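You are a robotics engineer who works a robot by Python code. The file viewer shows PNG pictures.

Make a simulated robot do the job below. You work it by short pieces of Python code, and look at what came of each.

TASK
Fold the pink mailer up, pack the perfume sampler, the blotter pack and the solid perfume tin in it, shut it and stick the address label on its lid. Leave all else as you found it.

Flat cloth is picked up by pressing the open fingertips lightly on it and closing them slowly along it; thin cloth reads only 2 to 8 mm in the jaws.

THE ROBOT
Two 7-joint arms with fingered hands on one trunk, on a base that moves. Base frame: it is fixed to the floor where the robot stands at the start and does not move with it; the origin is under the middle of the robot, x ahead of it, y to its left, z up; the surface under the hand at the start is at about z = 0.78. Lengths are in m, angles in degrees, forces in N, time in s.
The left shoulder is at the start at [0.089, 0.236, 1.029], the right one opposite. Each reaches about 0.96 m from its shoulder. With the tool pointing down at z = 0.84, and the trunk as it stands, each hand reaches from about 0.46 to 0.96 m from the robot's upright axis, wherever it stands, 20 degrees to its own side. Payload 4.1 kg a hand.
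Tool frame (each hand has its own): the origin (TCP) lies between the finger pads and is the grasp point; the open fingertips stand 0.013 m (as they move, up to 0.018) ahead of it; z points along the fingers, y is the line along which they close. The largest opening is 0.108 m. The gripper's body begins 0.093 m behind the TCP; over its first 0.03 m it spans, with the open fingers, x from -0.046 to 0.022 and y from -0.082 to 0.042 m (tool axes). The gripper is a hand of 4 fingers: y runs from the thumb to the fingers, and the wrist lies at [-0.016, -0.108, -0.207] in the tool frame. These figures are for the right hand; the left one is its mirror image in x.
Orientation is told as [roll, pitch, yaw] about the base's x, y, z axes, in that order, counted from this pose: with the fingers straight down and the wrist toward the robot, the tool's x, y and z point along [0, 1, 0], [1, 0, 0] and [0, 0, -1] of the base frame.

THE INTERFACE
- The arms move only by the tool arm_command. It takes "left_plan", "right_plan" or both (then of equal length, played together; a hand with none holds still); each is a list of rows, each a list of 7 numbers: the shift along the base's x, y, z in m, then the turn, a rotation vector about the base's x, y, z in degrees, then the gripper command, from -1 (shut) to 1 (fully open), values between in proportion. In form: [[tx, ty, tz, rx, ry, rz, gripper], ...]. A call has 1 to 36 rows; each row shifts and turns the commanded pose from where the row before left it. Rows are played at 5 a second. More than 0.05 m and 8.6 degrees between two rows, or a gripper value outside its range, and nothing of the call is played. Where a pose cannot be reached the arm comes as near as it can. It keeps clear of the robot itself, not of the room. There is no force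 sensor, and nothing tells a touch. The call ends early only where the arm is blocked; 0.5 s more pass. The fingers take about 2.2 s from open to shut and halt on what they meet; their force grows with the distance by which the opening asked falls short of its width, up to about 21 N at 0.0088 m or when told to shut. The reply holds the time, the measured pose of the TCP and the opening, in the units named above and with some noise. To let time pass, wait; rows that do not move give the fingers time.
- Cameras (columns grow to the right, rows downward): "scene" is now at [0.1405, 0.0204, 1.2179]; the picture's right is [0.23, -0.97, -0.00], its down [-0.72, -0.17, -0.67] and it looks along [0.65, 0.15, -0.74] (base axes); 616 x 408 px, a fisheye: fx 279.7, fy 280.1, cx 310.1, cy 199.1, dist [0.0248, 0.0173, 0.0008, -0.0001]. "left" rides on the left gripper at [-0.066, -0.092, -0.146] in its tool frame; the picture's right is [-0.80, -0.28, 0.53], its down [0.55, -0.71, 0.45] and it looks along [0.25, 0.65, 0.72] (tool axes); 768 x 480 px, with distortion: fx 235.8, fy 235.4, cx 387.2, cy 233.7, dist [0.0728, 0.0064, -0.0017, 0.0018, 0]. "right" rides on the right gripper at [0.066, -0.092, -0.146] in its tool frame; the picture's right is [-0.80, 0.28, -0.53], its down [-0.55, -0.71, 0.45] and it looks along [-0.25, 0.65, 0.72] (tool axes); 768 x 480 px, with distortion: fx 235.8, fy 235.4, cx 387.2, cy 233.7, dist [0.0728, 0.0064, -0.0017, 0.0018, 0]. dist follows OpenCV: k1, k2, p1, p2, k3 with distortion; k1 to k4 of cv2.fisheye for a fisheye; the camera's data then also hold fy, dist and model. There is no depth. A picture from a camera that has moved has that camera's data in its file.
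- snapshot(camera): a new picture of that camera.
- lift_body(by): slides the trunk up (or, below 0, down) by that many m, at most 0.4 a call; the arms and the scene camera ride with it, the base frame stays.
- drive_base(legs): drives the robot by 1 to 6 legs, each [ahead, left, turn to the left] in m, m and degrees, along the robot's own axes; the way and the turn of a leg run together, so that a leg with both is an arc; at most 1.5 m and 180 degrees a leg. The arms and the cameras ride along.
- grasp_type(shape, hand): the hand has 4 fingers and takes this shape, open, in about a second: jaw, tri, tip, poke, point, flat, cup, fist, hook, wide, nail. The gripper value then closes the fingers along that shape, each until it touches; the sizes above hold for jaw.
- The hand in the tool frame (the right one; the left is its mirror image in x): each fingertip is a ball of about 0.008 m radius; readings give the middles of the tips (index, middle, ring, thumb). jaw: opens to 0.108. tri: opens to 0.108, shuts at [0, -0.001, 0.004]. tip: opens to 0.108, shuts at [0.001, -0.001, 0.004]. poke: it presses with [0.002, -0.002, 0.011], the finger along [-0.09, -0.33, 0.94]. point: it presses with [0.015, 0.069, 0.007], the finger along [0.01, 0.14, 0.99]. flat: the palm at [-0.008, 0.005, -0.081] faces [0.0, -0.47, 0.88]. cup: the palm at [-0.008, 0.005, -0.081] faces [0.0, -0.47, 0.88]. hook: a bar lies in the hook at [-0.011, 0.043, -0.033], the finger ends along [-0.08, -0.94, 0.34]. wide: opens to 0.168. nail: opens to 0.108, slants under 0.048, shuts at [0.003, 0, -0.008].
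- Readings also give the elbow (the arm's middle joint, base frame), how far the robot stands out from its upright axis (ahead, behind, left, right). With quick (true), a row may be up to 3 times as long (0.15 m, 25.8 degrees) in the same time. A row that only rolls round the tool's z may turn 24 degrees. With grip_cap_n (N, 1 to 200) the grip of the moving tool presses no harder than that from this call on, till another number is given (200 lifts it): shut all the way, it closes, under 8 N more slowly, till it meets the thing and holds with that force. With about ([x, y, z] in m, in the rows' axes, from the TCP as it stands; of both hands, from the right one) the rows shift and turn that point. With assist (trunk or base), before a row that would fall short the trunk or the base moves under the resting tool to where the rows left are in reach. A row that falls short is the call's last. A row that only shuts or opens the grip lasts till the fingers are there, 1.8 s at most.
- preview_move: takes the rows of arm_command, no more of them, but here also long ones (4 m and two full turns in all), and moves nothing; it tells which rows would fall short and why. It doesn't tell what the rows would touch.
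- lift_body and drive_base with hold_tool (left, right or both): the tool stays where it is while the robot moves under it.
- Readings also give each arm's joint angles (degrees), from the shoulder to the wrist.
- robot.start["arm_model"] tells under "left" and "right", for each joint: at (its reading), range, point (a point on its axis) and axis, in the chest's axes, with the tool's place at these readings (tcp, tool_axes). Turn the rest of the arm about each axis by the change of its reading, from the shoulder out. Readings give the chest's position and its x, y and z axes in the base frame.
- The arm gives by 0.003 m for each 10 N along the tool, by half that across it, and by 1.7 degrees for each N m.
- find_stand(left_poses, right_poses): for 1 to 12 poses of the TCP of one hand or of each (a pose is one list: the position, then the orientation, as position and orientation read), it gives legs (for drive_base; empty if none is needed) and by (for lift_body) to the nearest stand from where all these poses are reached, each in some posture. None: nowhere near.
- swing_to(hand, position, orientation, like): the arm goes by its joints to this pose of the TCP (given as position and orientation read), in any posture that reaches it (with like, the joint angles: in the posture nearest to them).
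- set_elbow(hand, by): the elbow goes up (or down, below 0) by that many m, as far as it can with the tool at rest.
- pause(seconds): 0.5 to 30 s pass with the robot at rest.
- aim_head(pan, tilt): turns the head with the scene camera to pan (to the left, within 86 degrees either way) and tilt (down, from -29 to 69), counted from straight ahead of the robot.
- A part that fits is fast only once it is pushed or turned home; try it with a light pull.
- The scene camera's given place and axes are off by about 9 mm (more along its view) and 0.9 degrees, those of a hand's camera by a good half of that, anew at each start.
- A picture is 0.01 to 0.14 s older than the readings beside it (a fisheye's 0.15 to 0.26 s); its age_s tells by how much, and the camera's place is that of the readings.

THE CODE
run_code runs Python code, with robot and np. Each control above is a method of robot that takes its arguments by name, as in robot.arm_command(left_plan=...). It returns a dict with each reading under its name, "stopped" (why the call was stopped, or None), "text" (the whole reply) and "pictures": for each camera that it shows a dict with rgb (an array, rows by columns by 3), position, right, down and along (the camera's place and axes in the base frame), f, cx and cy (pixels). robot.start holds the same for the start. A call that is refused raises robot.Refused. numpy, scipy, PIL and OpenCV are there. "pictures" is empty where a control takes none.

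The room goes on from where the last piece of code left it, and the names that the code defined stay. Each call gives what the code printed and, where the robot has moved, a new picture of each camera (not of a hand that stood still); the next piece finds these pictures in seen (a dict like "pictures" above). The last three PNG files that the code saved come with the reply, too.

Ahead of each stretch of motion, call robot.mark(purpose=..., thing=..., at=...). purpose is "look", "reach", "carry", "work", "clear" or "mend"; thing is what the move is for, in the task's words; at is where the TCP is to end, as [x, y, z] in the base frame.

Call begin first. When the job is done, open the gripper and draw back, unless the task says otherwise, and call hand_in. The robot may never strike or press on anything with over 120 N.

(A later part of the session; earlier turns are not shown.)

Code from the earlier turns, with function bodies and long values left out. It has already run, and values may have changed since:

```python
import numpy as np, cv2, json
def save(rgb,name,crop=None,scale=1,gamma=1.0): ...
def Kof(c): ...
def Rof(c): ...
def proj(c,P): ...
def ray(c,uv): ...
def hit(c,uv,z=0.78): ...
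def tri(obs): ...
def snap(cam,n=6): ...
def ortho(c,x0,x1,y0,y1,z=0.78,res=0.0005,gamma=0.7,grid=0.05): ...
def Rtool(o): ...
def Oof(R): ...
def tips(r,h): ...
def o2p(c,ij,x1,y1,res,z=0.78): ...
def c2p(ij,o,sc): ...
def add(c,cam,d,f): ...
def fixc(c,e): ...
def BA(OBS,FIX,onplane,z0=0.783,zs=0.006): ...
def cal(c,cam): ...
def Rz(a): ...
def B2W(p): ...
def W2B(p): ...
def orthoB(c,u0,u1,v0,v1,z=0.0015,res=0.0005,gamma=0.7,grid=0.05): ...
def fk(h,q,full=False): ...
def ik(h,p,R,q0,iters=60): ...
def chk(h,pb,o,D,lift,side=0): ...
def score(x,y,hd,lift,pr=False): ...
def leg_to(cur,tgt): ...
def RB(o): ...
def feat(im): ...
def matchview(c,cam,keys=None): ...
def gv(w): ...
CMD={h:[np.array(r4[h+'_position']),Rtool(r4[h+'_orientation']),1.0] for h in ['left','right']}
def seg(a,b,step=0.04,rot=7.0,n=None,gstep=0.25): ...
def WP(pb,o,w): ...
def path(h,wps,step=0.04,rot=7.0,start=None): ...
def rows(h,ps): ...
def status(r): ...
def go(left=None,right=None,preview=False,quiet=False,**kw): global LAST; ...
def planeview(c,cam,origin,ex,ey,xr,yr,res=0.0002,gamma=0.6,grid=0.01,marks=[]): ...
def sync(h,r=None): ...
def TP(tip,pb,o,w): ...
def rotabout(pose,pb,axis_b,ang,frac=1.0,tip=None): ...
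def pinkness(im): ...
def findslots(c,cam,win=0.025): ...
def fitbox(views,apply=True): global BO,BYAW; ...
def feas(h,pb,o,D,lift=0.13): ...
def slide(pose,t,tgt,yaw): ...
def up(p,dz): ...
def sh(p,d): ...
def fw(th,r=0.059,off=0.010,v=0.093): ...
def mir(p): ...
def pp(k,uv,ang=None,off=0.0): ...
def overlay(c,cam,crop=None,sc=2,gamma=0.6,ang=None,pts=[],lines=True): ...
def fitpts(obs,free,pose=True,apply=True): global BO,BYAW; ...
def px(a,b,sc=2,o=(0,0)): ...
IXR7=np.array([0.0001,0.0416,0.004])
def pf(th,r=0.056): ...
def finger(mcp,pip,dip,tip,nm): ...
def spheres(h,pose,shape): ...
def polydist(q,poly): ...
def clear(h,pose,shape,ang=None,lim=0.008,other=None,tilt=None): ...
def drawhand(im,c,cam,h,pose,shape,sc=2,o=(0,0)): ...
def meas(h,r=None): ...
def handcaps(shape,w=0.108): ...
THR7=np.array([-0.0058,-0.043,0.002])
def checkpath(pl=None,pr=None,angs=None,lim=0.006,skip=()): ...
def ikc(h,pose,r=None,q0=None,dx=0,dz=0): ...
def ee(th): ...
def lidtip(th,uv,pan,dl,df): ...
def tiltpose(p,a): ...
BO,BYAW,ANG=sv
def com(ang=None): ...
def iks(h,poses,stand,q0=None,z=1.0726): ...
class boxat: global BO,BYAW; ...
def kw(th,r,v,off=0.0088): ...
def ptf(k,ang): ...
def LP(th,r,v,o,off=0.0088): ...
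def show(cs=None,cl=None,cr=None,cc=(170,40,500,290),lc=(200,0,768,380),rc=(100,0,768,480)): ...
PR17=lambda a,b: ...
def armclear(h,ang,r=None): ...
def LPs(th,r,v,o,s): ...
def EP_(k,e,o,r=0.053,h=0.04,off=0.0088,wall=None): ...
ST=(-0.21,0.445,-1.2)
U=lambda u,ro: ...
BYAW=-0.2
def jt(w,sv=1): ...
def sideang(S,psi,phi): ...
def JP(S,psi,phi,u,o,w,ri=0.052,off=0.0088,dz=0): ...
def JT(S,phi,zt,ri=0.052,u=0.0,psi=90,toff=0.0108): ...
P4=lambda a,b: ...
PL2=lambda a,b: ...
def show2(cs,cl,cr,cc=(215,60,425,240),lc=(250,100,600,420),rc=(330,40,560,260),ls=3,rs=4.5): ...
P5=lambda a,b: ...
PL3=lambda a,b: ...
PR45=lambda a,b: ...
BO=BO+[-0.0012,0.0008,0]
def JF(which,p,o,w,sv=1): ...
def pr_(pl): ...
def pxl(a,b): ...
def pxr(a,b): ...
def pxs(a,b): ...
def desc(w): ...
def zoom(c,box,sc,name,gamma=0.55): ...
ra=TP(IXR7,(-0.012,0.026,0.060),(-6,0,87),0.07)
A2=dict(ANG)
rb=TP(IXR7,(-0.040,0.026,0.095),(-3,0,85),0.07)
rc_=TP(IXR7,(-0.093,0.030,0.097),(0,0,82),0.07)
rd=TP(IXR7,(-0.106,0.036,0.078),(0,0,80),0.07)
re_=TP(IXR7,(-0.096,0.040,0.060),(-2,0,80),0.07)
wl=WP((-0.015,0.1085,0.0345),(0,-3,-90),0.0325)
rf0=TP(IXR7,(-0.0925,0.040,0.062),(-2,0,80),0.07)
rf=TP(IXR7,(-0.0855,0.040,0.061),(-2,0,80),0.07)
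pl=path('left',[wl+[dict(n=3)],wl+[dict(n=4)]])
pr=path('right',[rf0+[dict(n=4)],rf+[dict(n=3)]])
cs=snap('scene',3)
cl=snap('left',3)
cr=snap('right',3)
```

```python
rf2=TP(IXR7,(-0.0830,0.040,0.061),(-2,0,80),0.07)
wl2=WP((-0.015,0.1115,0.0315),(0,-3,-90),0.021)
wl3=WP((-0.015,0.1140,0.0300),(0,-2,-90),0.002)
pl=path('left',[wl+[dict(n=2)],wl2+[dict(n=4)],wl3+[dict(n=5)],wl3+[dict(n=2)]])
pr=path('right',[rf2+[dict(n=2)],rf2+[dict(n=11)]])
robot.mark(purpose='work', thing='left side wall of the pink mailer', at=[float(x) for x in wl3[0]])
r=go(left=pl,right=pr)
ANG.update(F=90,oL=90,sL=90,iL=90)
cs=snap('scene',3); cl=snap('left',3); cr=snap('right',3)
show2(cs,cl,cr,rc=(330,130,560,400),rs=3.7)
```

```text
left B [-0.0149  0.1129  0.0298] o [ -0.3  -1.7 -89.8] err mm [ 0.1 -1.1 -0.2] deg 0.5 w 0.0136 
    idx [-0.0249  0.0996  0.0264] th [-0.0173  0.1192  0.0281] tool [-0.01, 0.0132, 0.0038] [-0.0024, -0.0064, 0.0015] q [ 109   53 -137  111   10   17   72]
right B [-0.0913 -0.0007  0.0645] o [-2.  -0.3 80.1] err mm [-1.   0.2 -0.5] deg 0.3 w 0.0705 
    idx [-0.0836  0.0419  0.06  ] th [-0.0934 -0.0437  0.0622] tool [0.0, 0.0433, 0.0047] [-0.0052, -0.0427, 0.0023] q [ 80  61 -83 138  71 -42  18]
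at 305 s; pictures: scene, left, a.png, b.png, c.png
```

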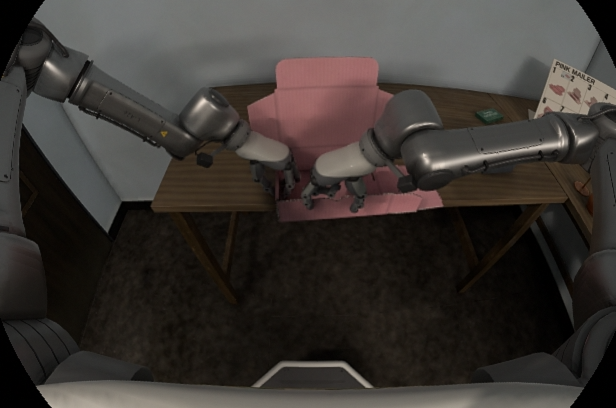

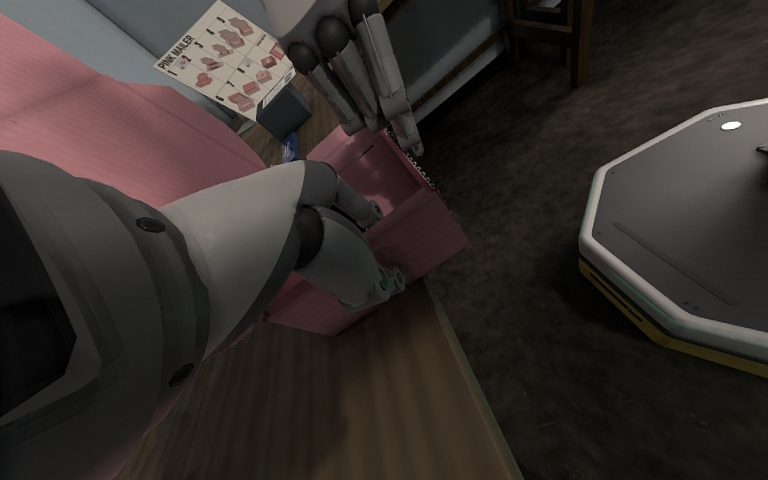

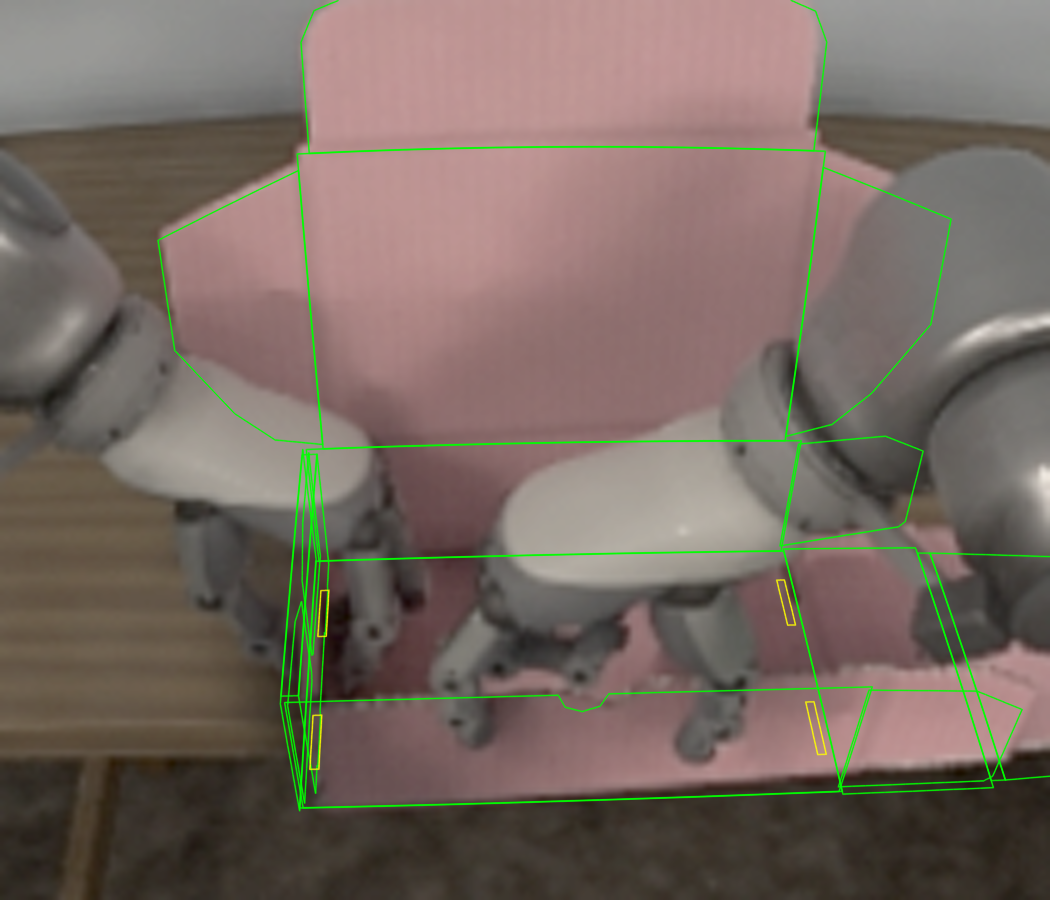

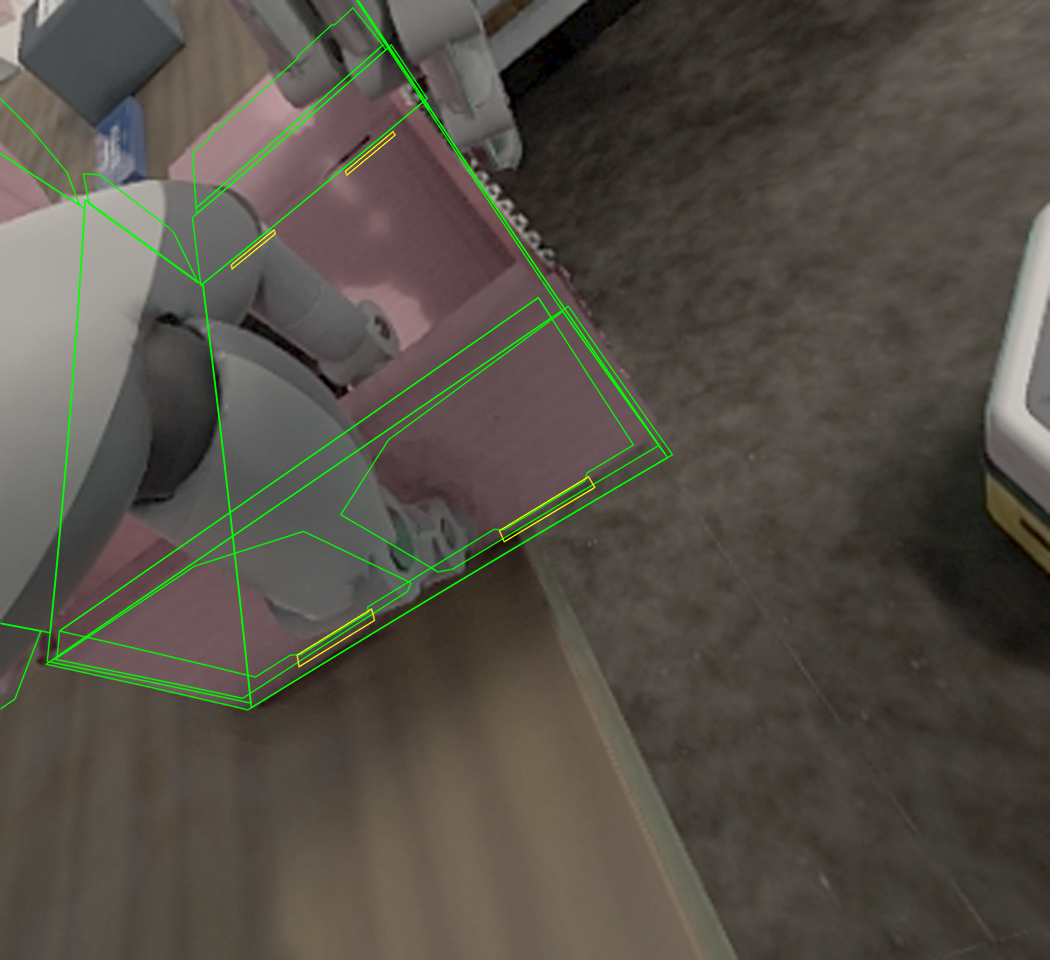

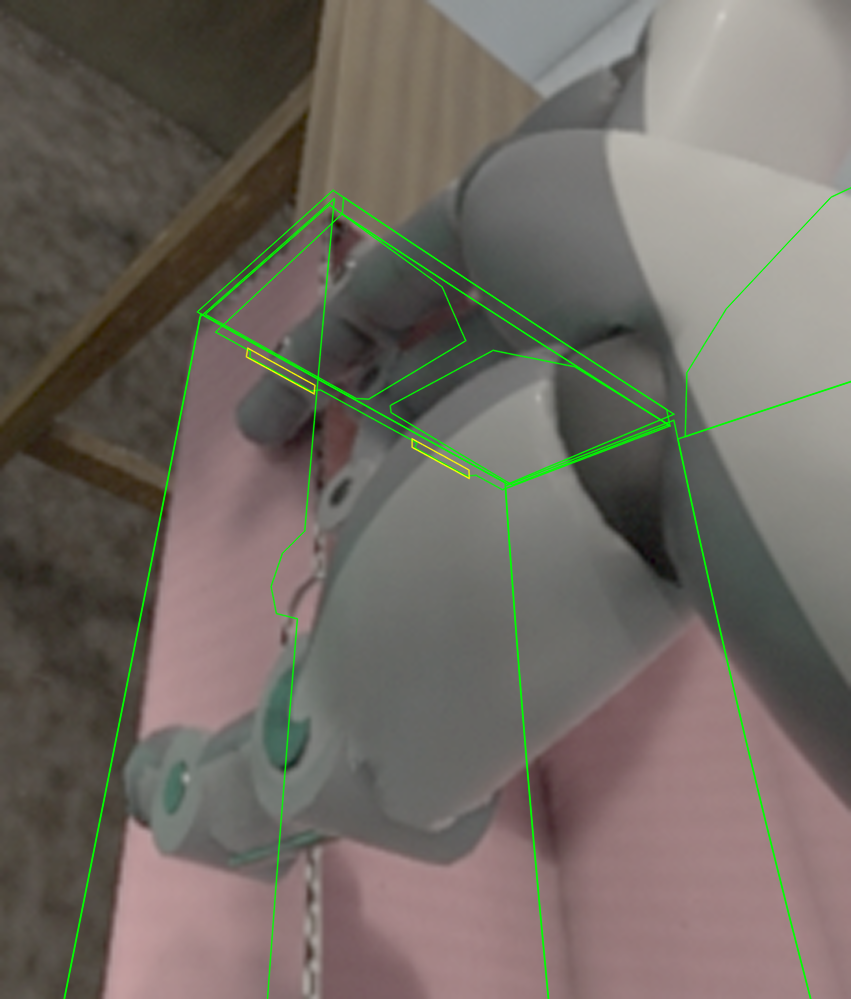

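```python
r=robot.pause(seconds=0.5)
print(r['left_fingertips'], r['left_grip_width'])
cs=snap('scene',6); cl=snap('left',6); cr=snap('right',6)
zoom(cs,(235,45,455,235),6,'a.png',0.7)
zoom(cl,(230,100,500,370),4,'b.png')
zoom(cr,(320,140,620,480),3.2,'c.png')
```

```text
[[-0.01, 0.0132, 0.0038], [0.0083, 0.0143, 0.002], [0.0267, 0.0119, 0.0001], [-0.0024, -0.0064, 0.0015]] 0.013
at 305 s; pictures: scene, a.png, b.png, c.png
```

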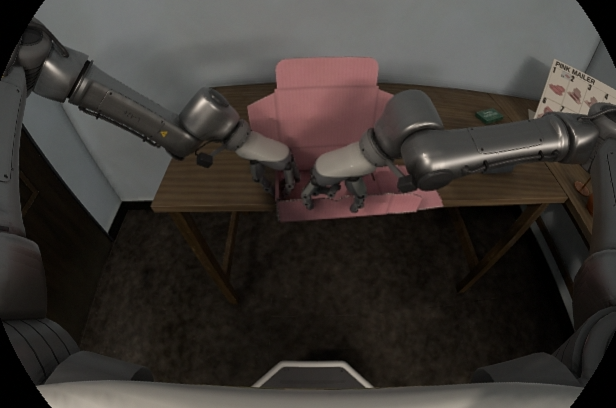

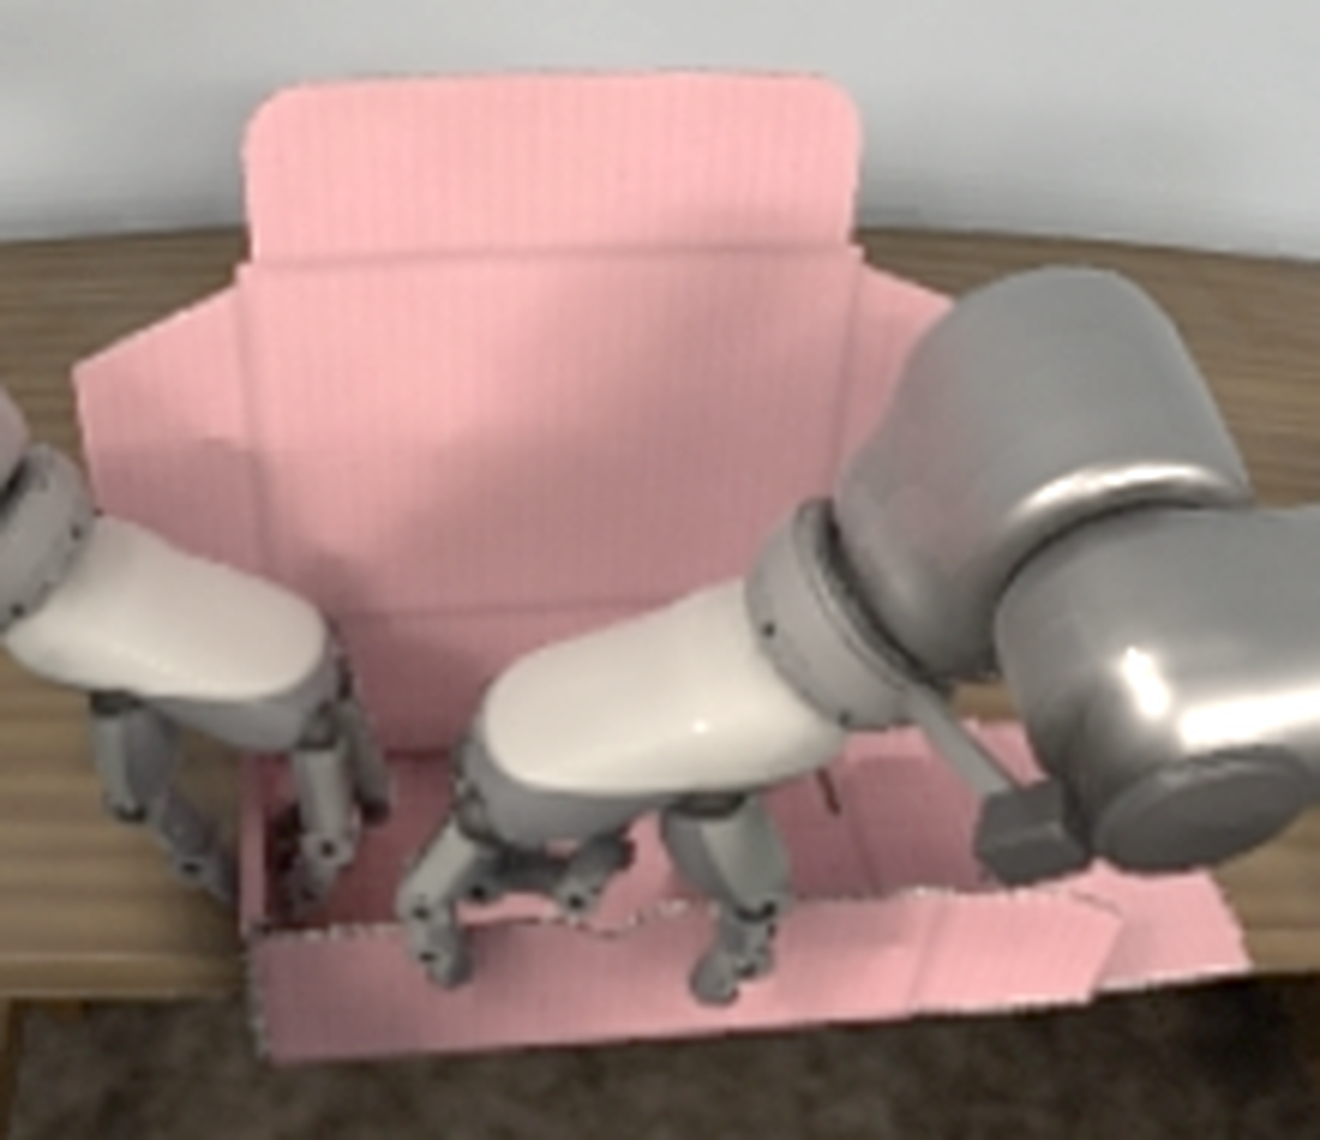

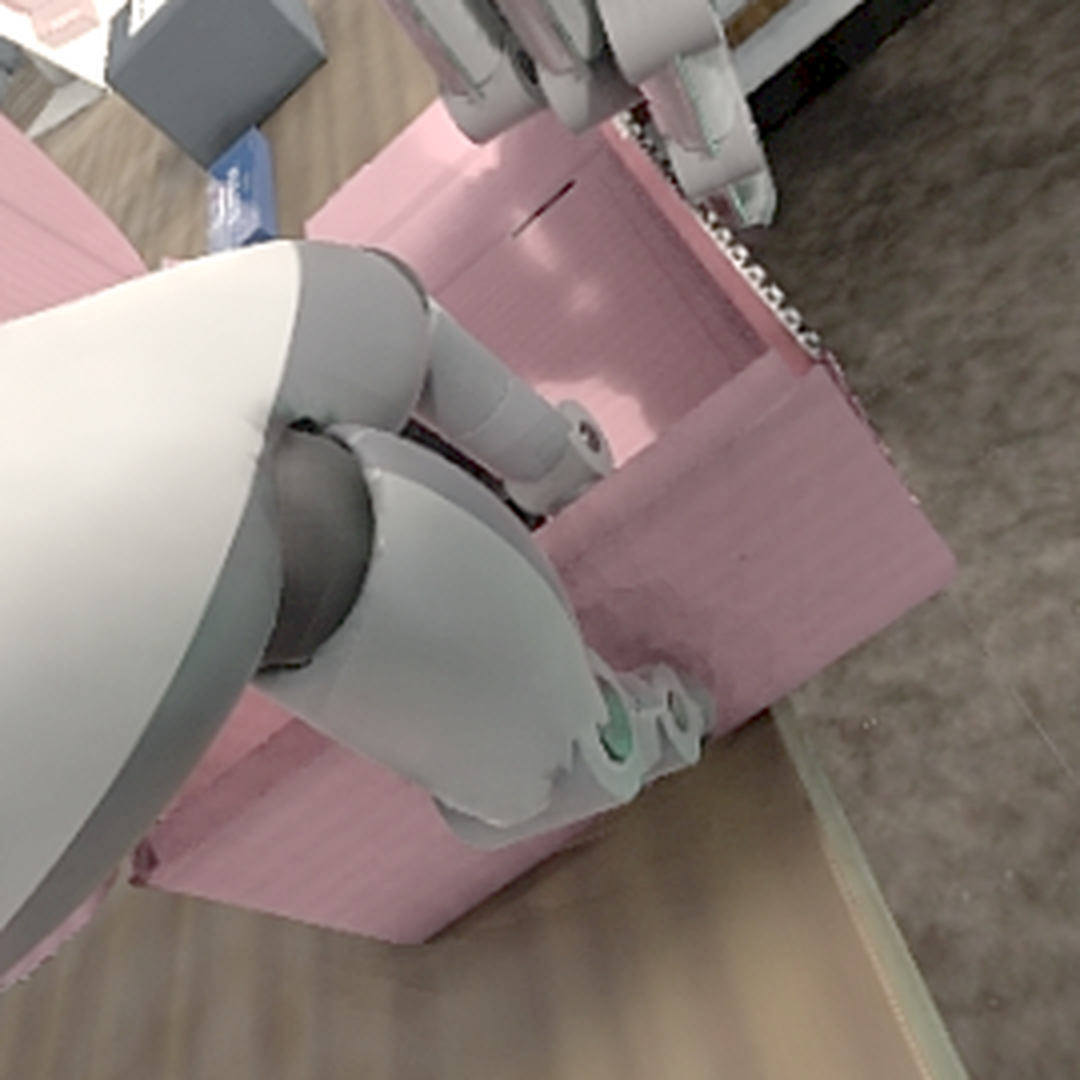

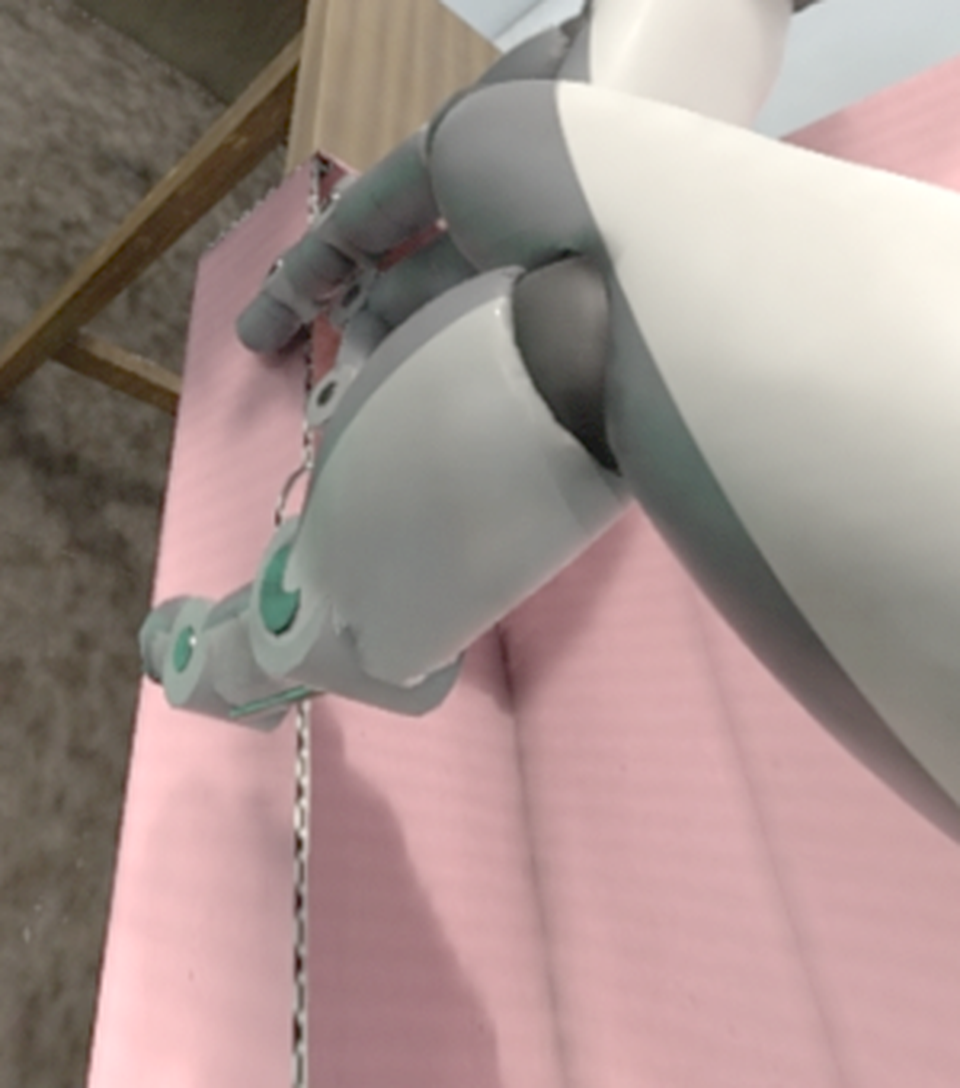

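```python
def zp(x0,y0,sc): return lambda a,b:(x0+a/sc-0.5+0.5/sc,y0+b/sc-0.5+0.5/sc)
zs=zp(235,45,6); zl=zp(230,100,4); zr=zp(320,140,3.2)
obs=[(cs,'scene','base',(-0.0765,0.1195),zs(268,1062)),
     (cs,'scene','iR',(-0.071,-0.2675),zs(1252,966)),
     (cs,'scene','F',(-0.1475,-0.118),zs(925,890)),
     (cs,'scene','F',(-0.1475,0.118),zs(247,936)),
     (cs,'scene','lid',(0.2965,0.11),zs(238,265)),
     (cs,'scene','lid',(0.2965,-0.11),zs(862,247)),
     (cs,'scene','fL',(0.267,0.1715),zs(74,370)),
     (cl,'left','oL',(-0.078,0.1195),zl(955,575)),
     (cl,'left','oL',(0.078,0.1195),zl(425,943)),
     (cl,'left','oL',(0.078,0.1915),zl(133,880)),
     (cl,'left','oL',(-0.078,0.1915),zl(822,364)),
     (cl,'left','iR',(0.071,-0.2675),zl(306,222)),
     (cr,'right','F',(-0.1475,0.118),zr(317,153)),
     (cr,'right','F',(-0.0765,0.118),zr(200,260)),
     ]
fitpts(obs,['oL','K','F'],pose=True)
print(BO,BYAW,{k:round(float(v),1) for k,v in ANG.items()})
status(r)
```

```text
shift mm [ 5.5 -4.3] turn 3.1 {'oL': np.float64(90.2), 'K': np.float64(85.7), 'F': np.float64(89.7)} res [-0.8 -0.2 -1.2  1.   2.9 -0.4  0.  -0.2 -0.4  0.2 -1.2  0.1 -0.4  0.5  0.8 -0.7 -2.9 -0.3  3.1 -0.4 -0.9  1.5  0.7  1.4 -0.2  0.7 -0.1 -0.8]
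[0.3563 0.3955 0.78  ] 3.817199469704404 {'base': 0.0, 'F': 89.7, 'K': 85.7, 'lid': -3.0, 'T': 0.0, 'eFL': 90.0, 'eKL': 90.0, 'oL': 90.2, 'sL': 90.0, 'iL': 90.0, 'fL': 13.4, 'eFR': 0.0, 'eKR': -12.0, 'oR': 0.0, 'sR': 0.0, 'iR': 0.0, 'fR': 0.0, 'tilt': 0.0, 'rock': 0.0}
left B [-0.014   0.1182  0.0298] o [ -0.3  -1.7 -92.9] err mm [ 0.  -1.1 -0.2] deg 0.5 w 0.013 
    idx [-0.0247  0.1055  0.0264] th [-0.0161  0.1247  0.0281] tool [-0.01, 0.0132, 0.0038] [-0.0024, -0.0064, 0.0015] q [ 109   53 -137  111   10   17   72]
right B [-0.0965  0.0089  0.0645] o [-2.  -0.3 77. ] err mm [-1.1  0.3 -0.5] deg 0.3 w 0.0705 
    idx [-0.0865  0.0511  0.06  ] th [-0.1009 -0.0339  0.0622] tool [0.0, 0.0433, 0.0047] [-0.0052, -0.0427, 0.0023] q [ 80  61 -83 138  71 -42  18]
at 305 s; pictures: none, as the robot has not moved
```

```python
p,R,g=CMD['left']
wl4=[p+Rz(BYAW)@np.array([0,-0.005,0.004]),R,gv(0.036)]
p2,R2,g2_=CMD['right']
rr=[p2+Rz(BYAW)@np.array([-0.012,-0.005,0.004]),R2,g2_]
pl=path('left',[wl4+[dict(n=4)]]); pr=path('right',[rr+[dict(n=4)]])
robot.mark(purpose='clear', thing='left side wall of the pink mailer', at=[float(x) for x in wl4[0]])
r=go(left=pl,right=pr)
cs=snap('scene',6); cl=snap('left',6); cr=snap('right',6)
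zoom(cs,(235,45,455,235),6,'a.png',0.7)
zoom(cl,(230,100,500,370),4,'b.png')
zoom(cr,(320,140,620,480),3.2,'c.png')
```

```text
left B [-0.0151  0.1151  0.0332] o [ -0.2  -1.7 -93. ] err mm [-1.1  0.8 -0.8] deg 0.4 w 0.0379 
    idx [-0.0253  0.0891  0.0297] th [-0.0117  0.1417  0.0293] tool [-0.0088, 0.0264, 0.0043] [0.002, -0.0268, 0.0031] q [ 110   52 -136  111   10   17   73]
right B [-0.108   0.0048  0.0688] o [-2.  -0.3 76.9] err mm [-0.6  1.3 -0.2] deg 0.3 w 0.0705 
    idx [-0.098   0.047   0.0643] th [-0.1136 -0.0386  0.0675] tool [0.0, 0.0433, 0.0047] [-0.0043, -0.0436, 0.0012] q [ 80  62 -83 140  70 -43  19]
at 307 s; pictures: scene, right, left, a.png, b.png, c.png
```

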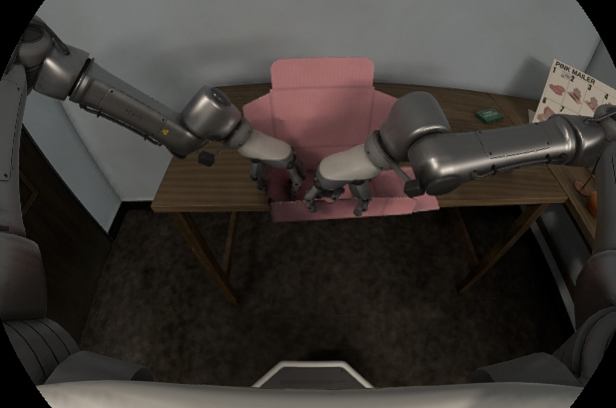

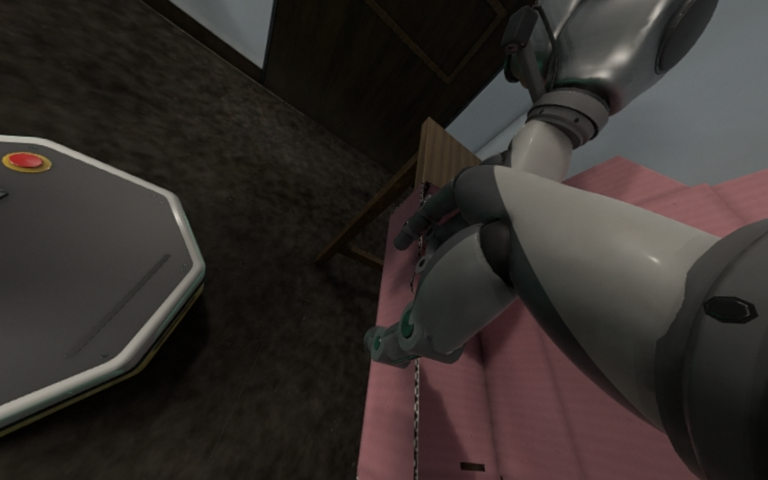

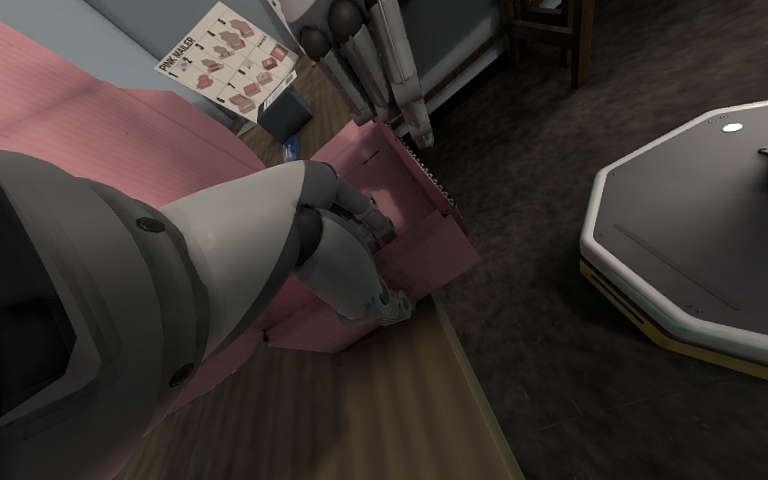

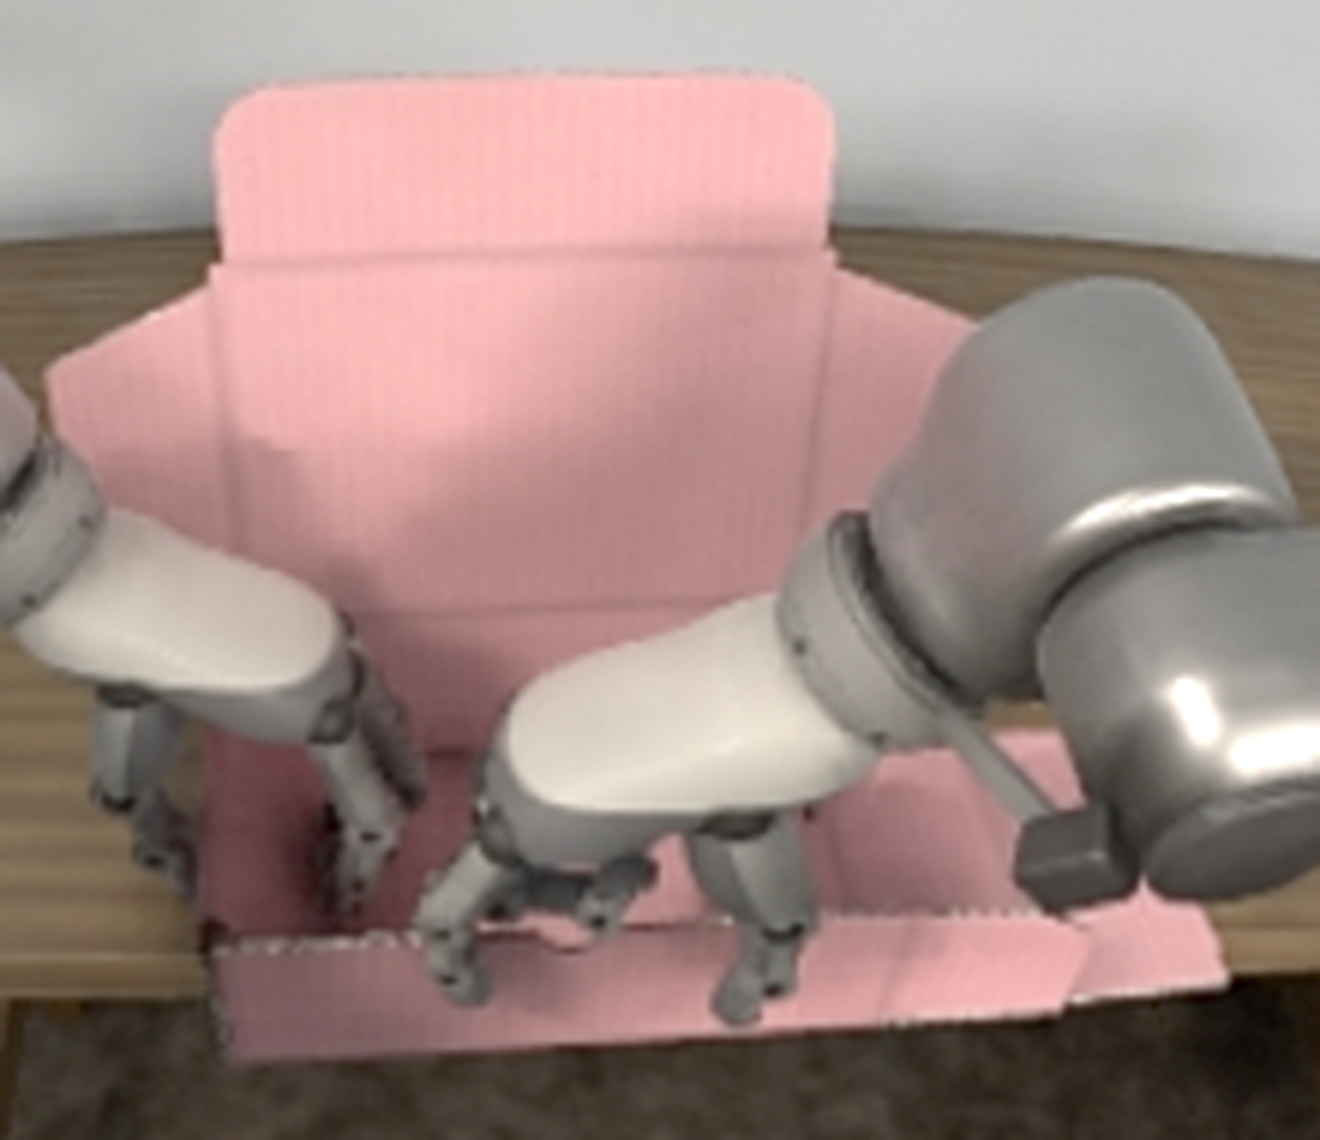

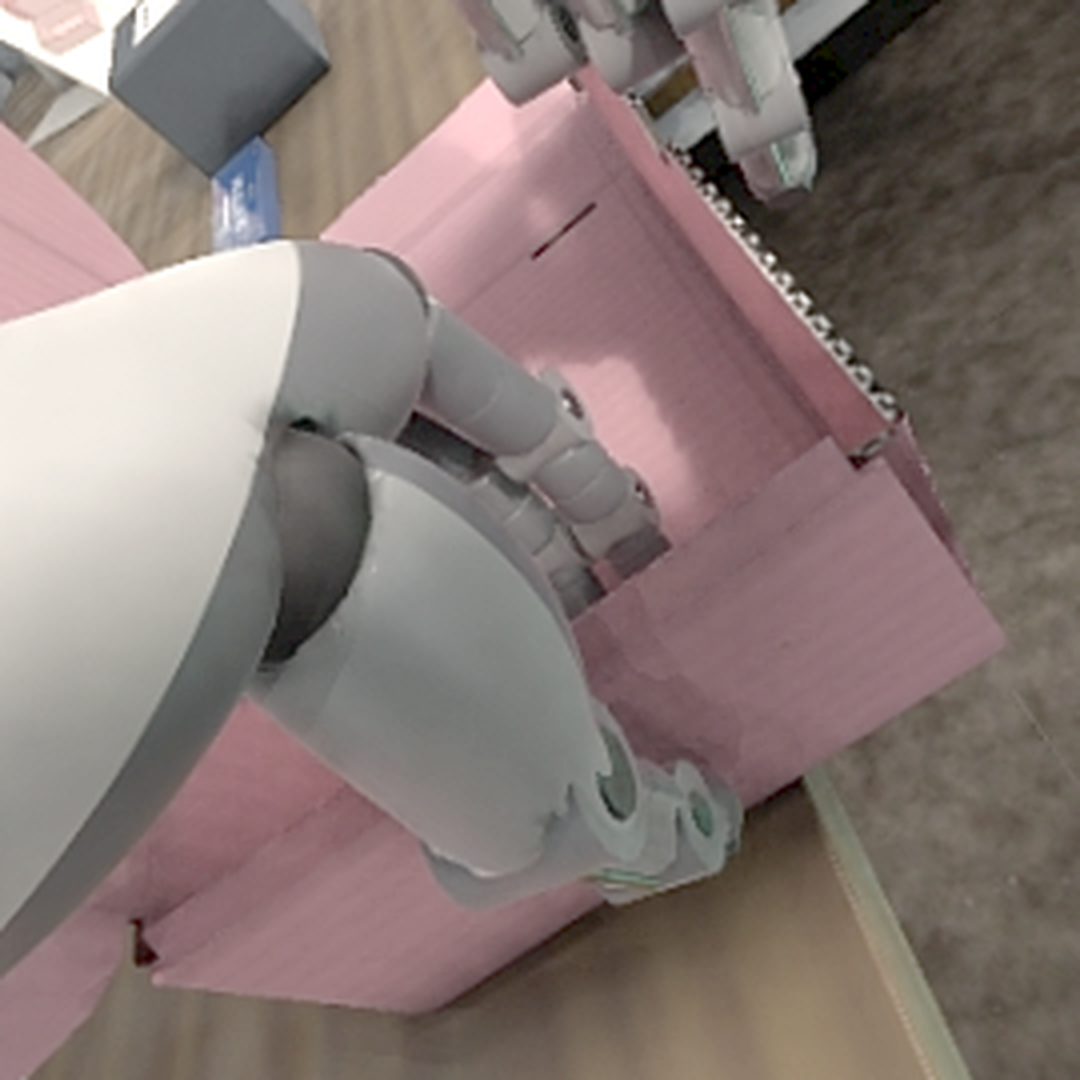

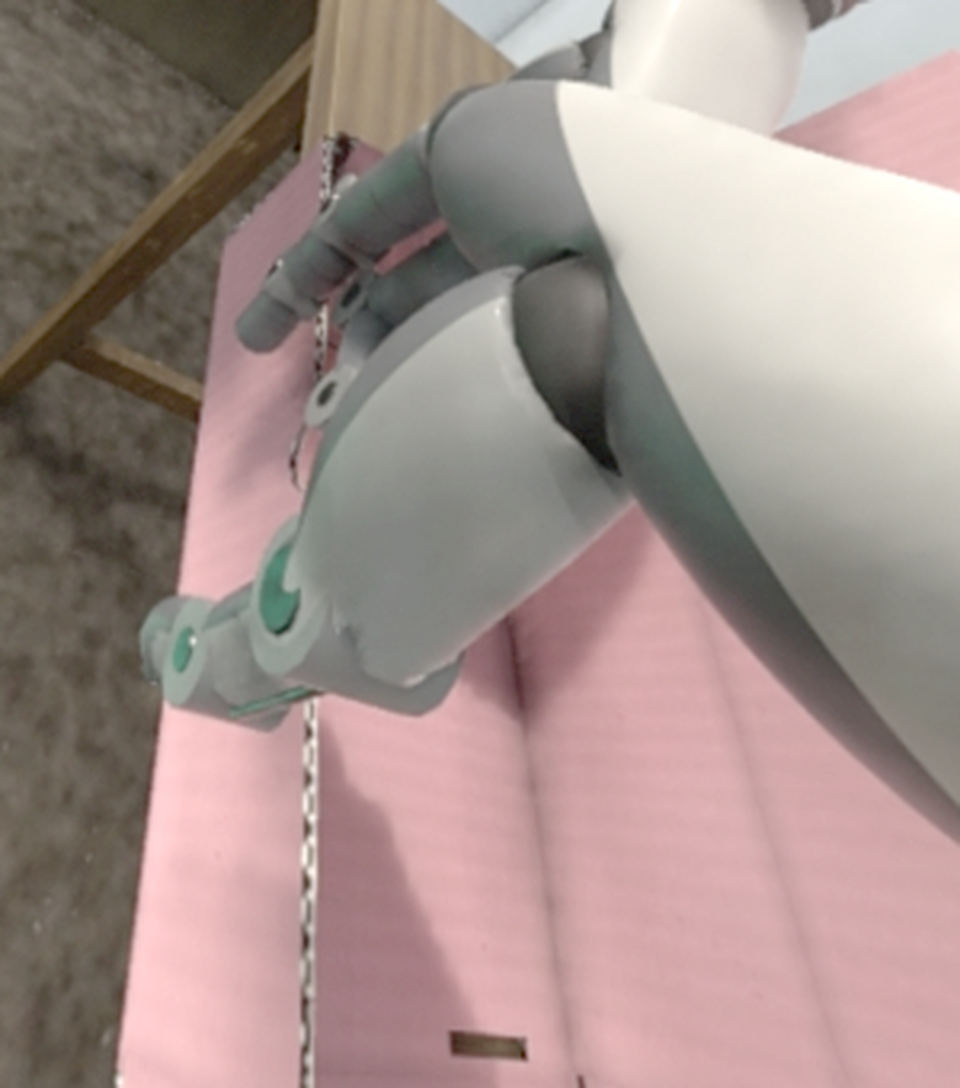

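```python
KEEP={'relaxed1':(cs,cl,cr)}
ANG.update(oL=87,sL=68,iL=88,F=85)
obs=[(cs,'scene','base',(-0.0765,0.1195),zs(230,1062)),
     (cs,'scene','iR',(-0.071,-0.2675),zs(1228,985)),
     (cs,'scene','F',(-0.1475,0.118),zs(213,950)),
     (cs,'scene','lid',(0.2965,0.11),zs(210,266)),
     (cs,'scene','lid',(0.2965,-0.11),zs(836,251)),
     (cs,'scene','fL',(0.267,0.1715),zs(46,374)),
     (cl,'left','oL',(-0.078,0.1195),zl(1004,645)),
     (cl,'left','oL',(0.078,0.1195),zl(420,1013)),
     (cl,'left','oL',(0.078,0.1915),zl(153,979)),
     (cl,'left','oL',(-0.078,0.1915),zl(885,459)),
     (cl,'left','F',(-0.1475,0.118),zl(900,415)),
     (cl,'left','base',(-0.054,-0.114),zl(596,204)),
     (cl,'left','base',(-0.026,-0.114),zl(532,258)),
     (cr,'right','F',(-0.1475,0.118),zr(328,137)),
     (cr,'right','F',(-0.0765,0.118),zr(225,242)),
     (cr,'right','base',(0.04,-0.114),zr(488,1045)),
     ]
fitpts(obs,['oL','K','F'],pose=True)
print(BO,BYAW,{k:round(float(v),1) for k,v in ANG.items()})
status(r)
show2(cs,cl,cr,rc=(330,130,560,400),rs=3.7,lc=(230,130,520,380),ls=4)
```

```text
shift mm [-1.2  9.6] turn -0.9 {'oL': np.float64(85.9), 'K': np.float64(86.0), 'F': np.float64(84.0)} res [ 0.5 -0.4 -0.3 -0.2  0.2  0.2  0.5  0.2  0.   0.1  0.4 -0.1 -1.1 -3.1  0.7 -3.3 -2.3  0.3 -1.   0.3 -0.9 -0.4 -0.8  0.8  0.9 -0.5 -0.5 -1.4  0.9 -0.5 -2.
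 -4.4]
[0.3551 0.4051 0.78  ] 2.8719186307032896 {'base': 0.0, 'F': 84.0, 'K': 86.0, 'lid': -3.0, 'T': 0.0, 'eFL': 90.0, 'eKL': 90.0, 'oL': 85.9, 'sL': 68.0, 'iL': 88.0, 'fL': 13.4, 'eFR': 0.0, 'eKR': -12.0, 'oR': 0.0, 'sR': 0.0, 'iR': 0.0, 'fR': 0.0, 'tilt': 0.0, 'rock': 0.0}
left B [-0.0162  0.1052  0.0332] o [ -0.2  -1.7 -92.1] err mm [-1.1  0.7 -0.8] deg 0.4 w 0.0379 
    idx [-0.026   0.079   0.0297] th [-0.0133  0.1318  0.0293] tool [-0.0088, 0.0264, 0.0043] [0.002, -0.0268, 0.0031] q [ 110   52 -136  111   10   17   73]
right B [-0.1073 -0.0066  0.0688] o [-2.  -0.3 77.8] err mm [-0.6  1.2 -0.2] deg 0.3 w 0.0705 
    idx [-0.098   0.0357  0.0643] th [-0.1122 -0.0501  0.0675] tool [0.0, 0.0433, 0.0047] [-0.0043, -0.0436, 0.0012] q [ 80  62 -83 140  70 -43  19]
at 307 s; pictures: a.png, b.png, c.png
```

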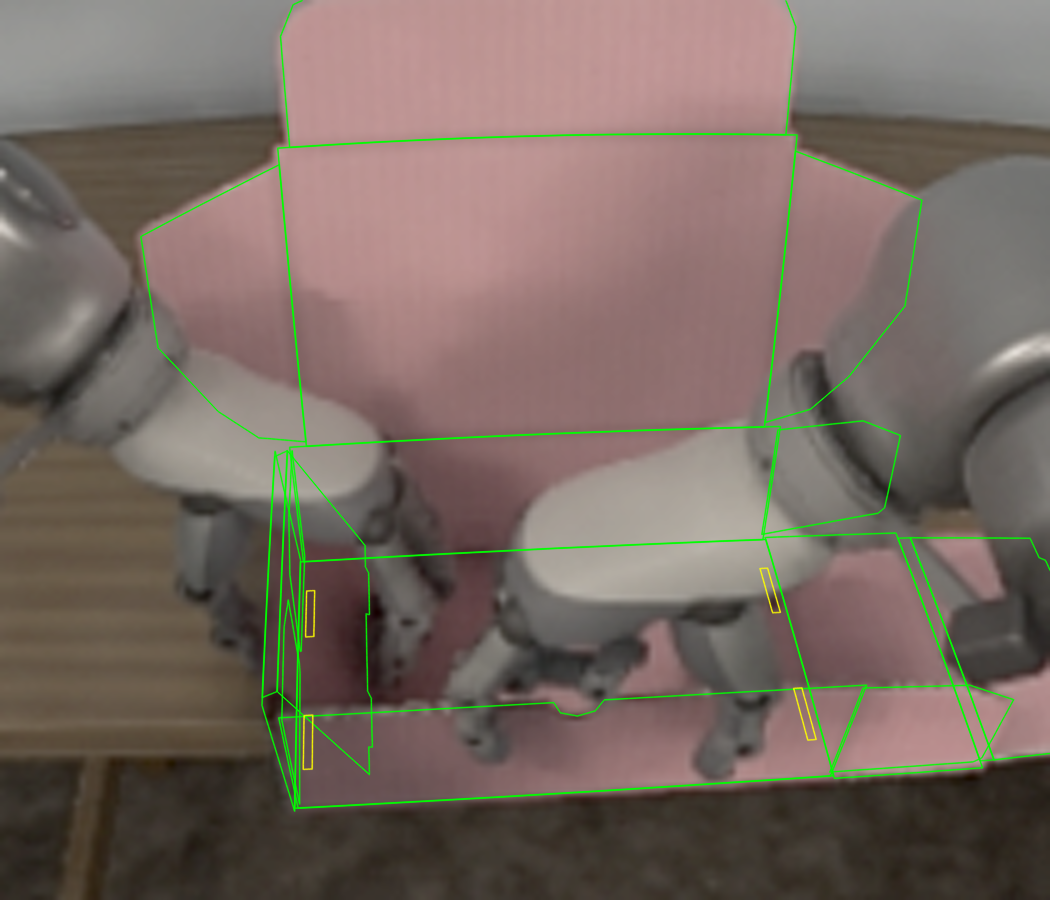

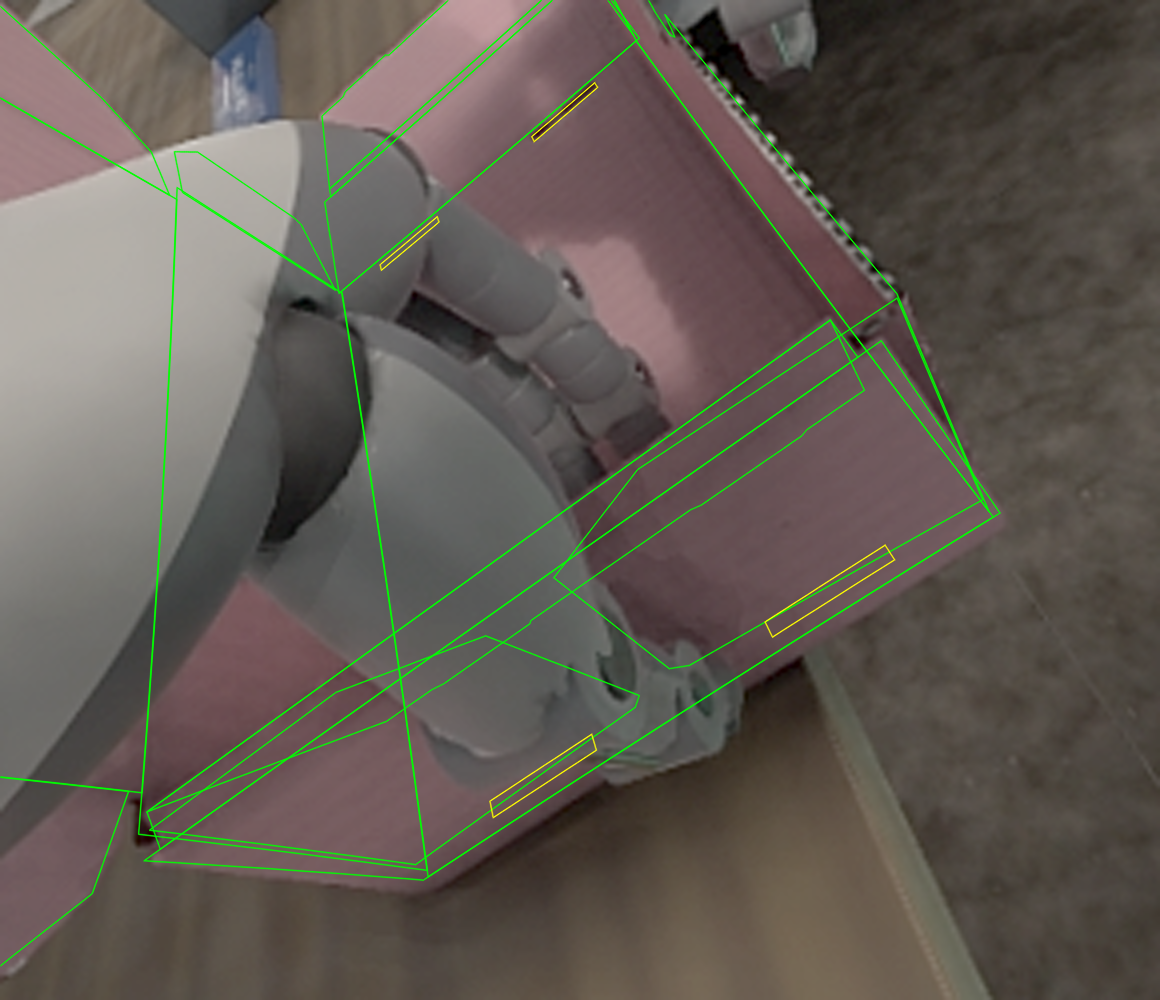

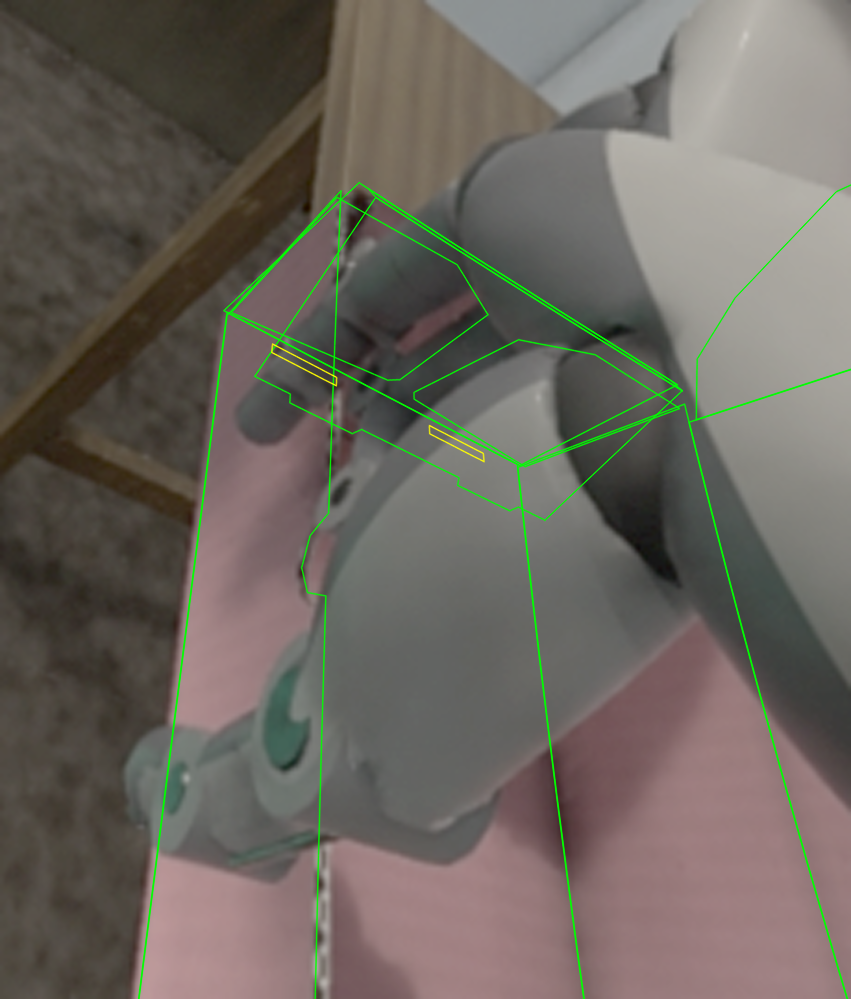

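```python
rf1=TP(IXR7,(-0.0915,0.046,0.061),(-2,0,78),0.07)
rf2=TP(IXR7,(-0.0835,0.046,0.061),(-2,0,78),0.07)
wa=WP((-0.015,0.1075,0.027),(0,-2,-91),0.033)
wb=WP((-0.015,0.1125,0.020),(0,-1,-90.5),0.021)
wc=WP((-0.015,0.1165,0.0175),(0,-1,-90),0.0)
wd=WP((-0.015,0.1165,0.0135),(0,-1,-90),0.0)
pl=path('left',[wa+[dict(n=4)],wb+[dict(n=3)],wc+[dict(n=5)],wc+[dict(n=1)],wd+[dict(n=2)]])
pr=path('right',[rf1+[dict(n=2)],rf2+[dict(n=2)],rf2+[dict(n=11)]])
robot.mark(purpose='work', thing='left side wall of the pink mailer', at=[float(x) for x in wd[0]])
r=go(left=pl,right=pr)
print(r['left_fingertips'])
cs=snap('scene',6); cl=snap('left',6); cr=snap('right',6)
KEEP['pinch2']=(cs,cl,cr)
zoom(cs,(235,45,455,235),6,'a.png',0.7)
zoom(cl,(230,100,500,370),4,'b.png')
zoom(cr,(320,140,620,480),3.2,'c.png')
```

```text
left B [-0.0158  0.1149  0.0201] o [  0.2  -1.  -90.5] err mm [-0.8 -1.6  6.6] deg 0.5 w 0.0159 
    idx [-0.0237  0.101   0.0174] th [-0.018   0.1215  0.0201] tool [-0.0078, 0.0139, 0.0029] [-0.0023, -0.0066, -0.0001] q [ 108   53 -136  112   10   14   72]
right B [-0.0949  0.0051  0.0643] o [-2.  -0.3 77.8] err mm [-2.7 -0.2 -0.7] deg 0.3 w 0.0705 
    idx [-0.0856  0.0462  0.0598] th [-0.0998 -0.0384  0.063 ] tool [-0.0002, 0.0421, 0.0047] [-0.0043, -0.0436, 0.0012] q [ 80  59 -84 137  70 -42  19]
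[[-0.0078, 0.0139, 0.0029], [0.0085, 0.0128, 0.0038], [0.0267, 0.0139, -0.0012], [-0.0023, -0.0066, -0.0001]]
at 311 s; pictures: scene, right, left, a.png, b.png, c.png
```

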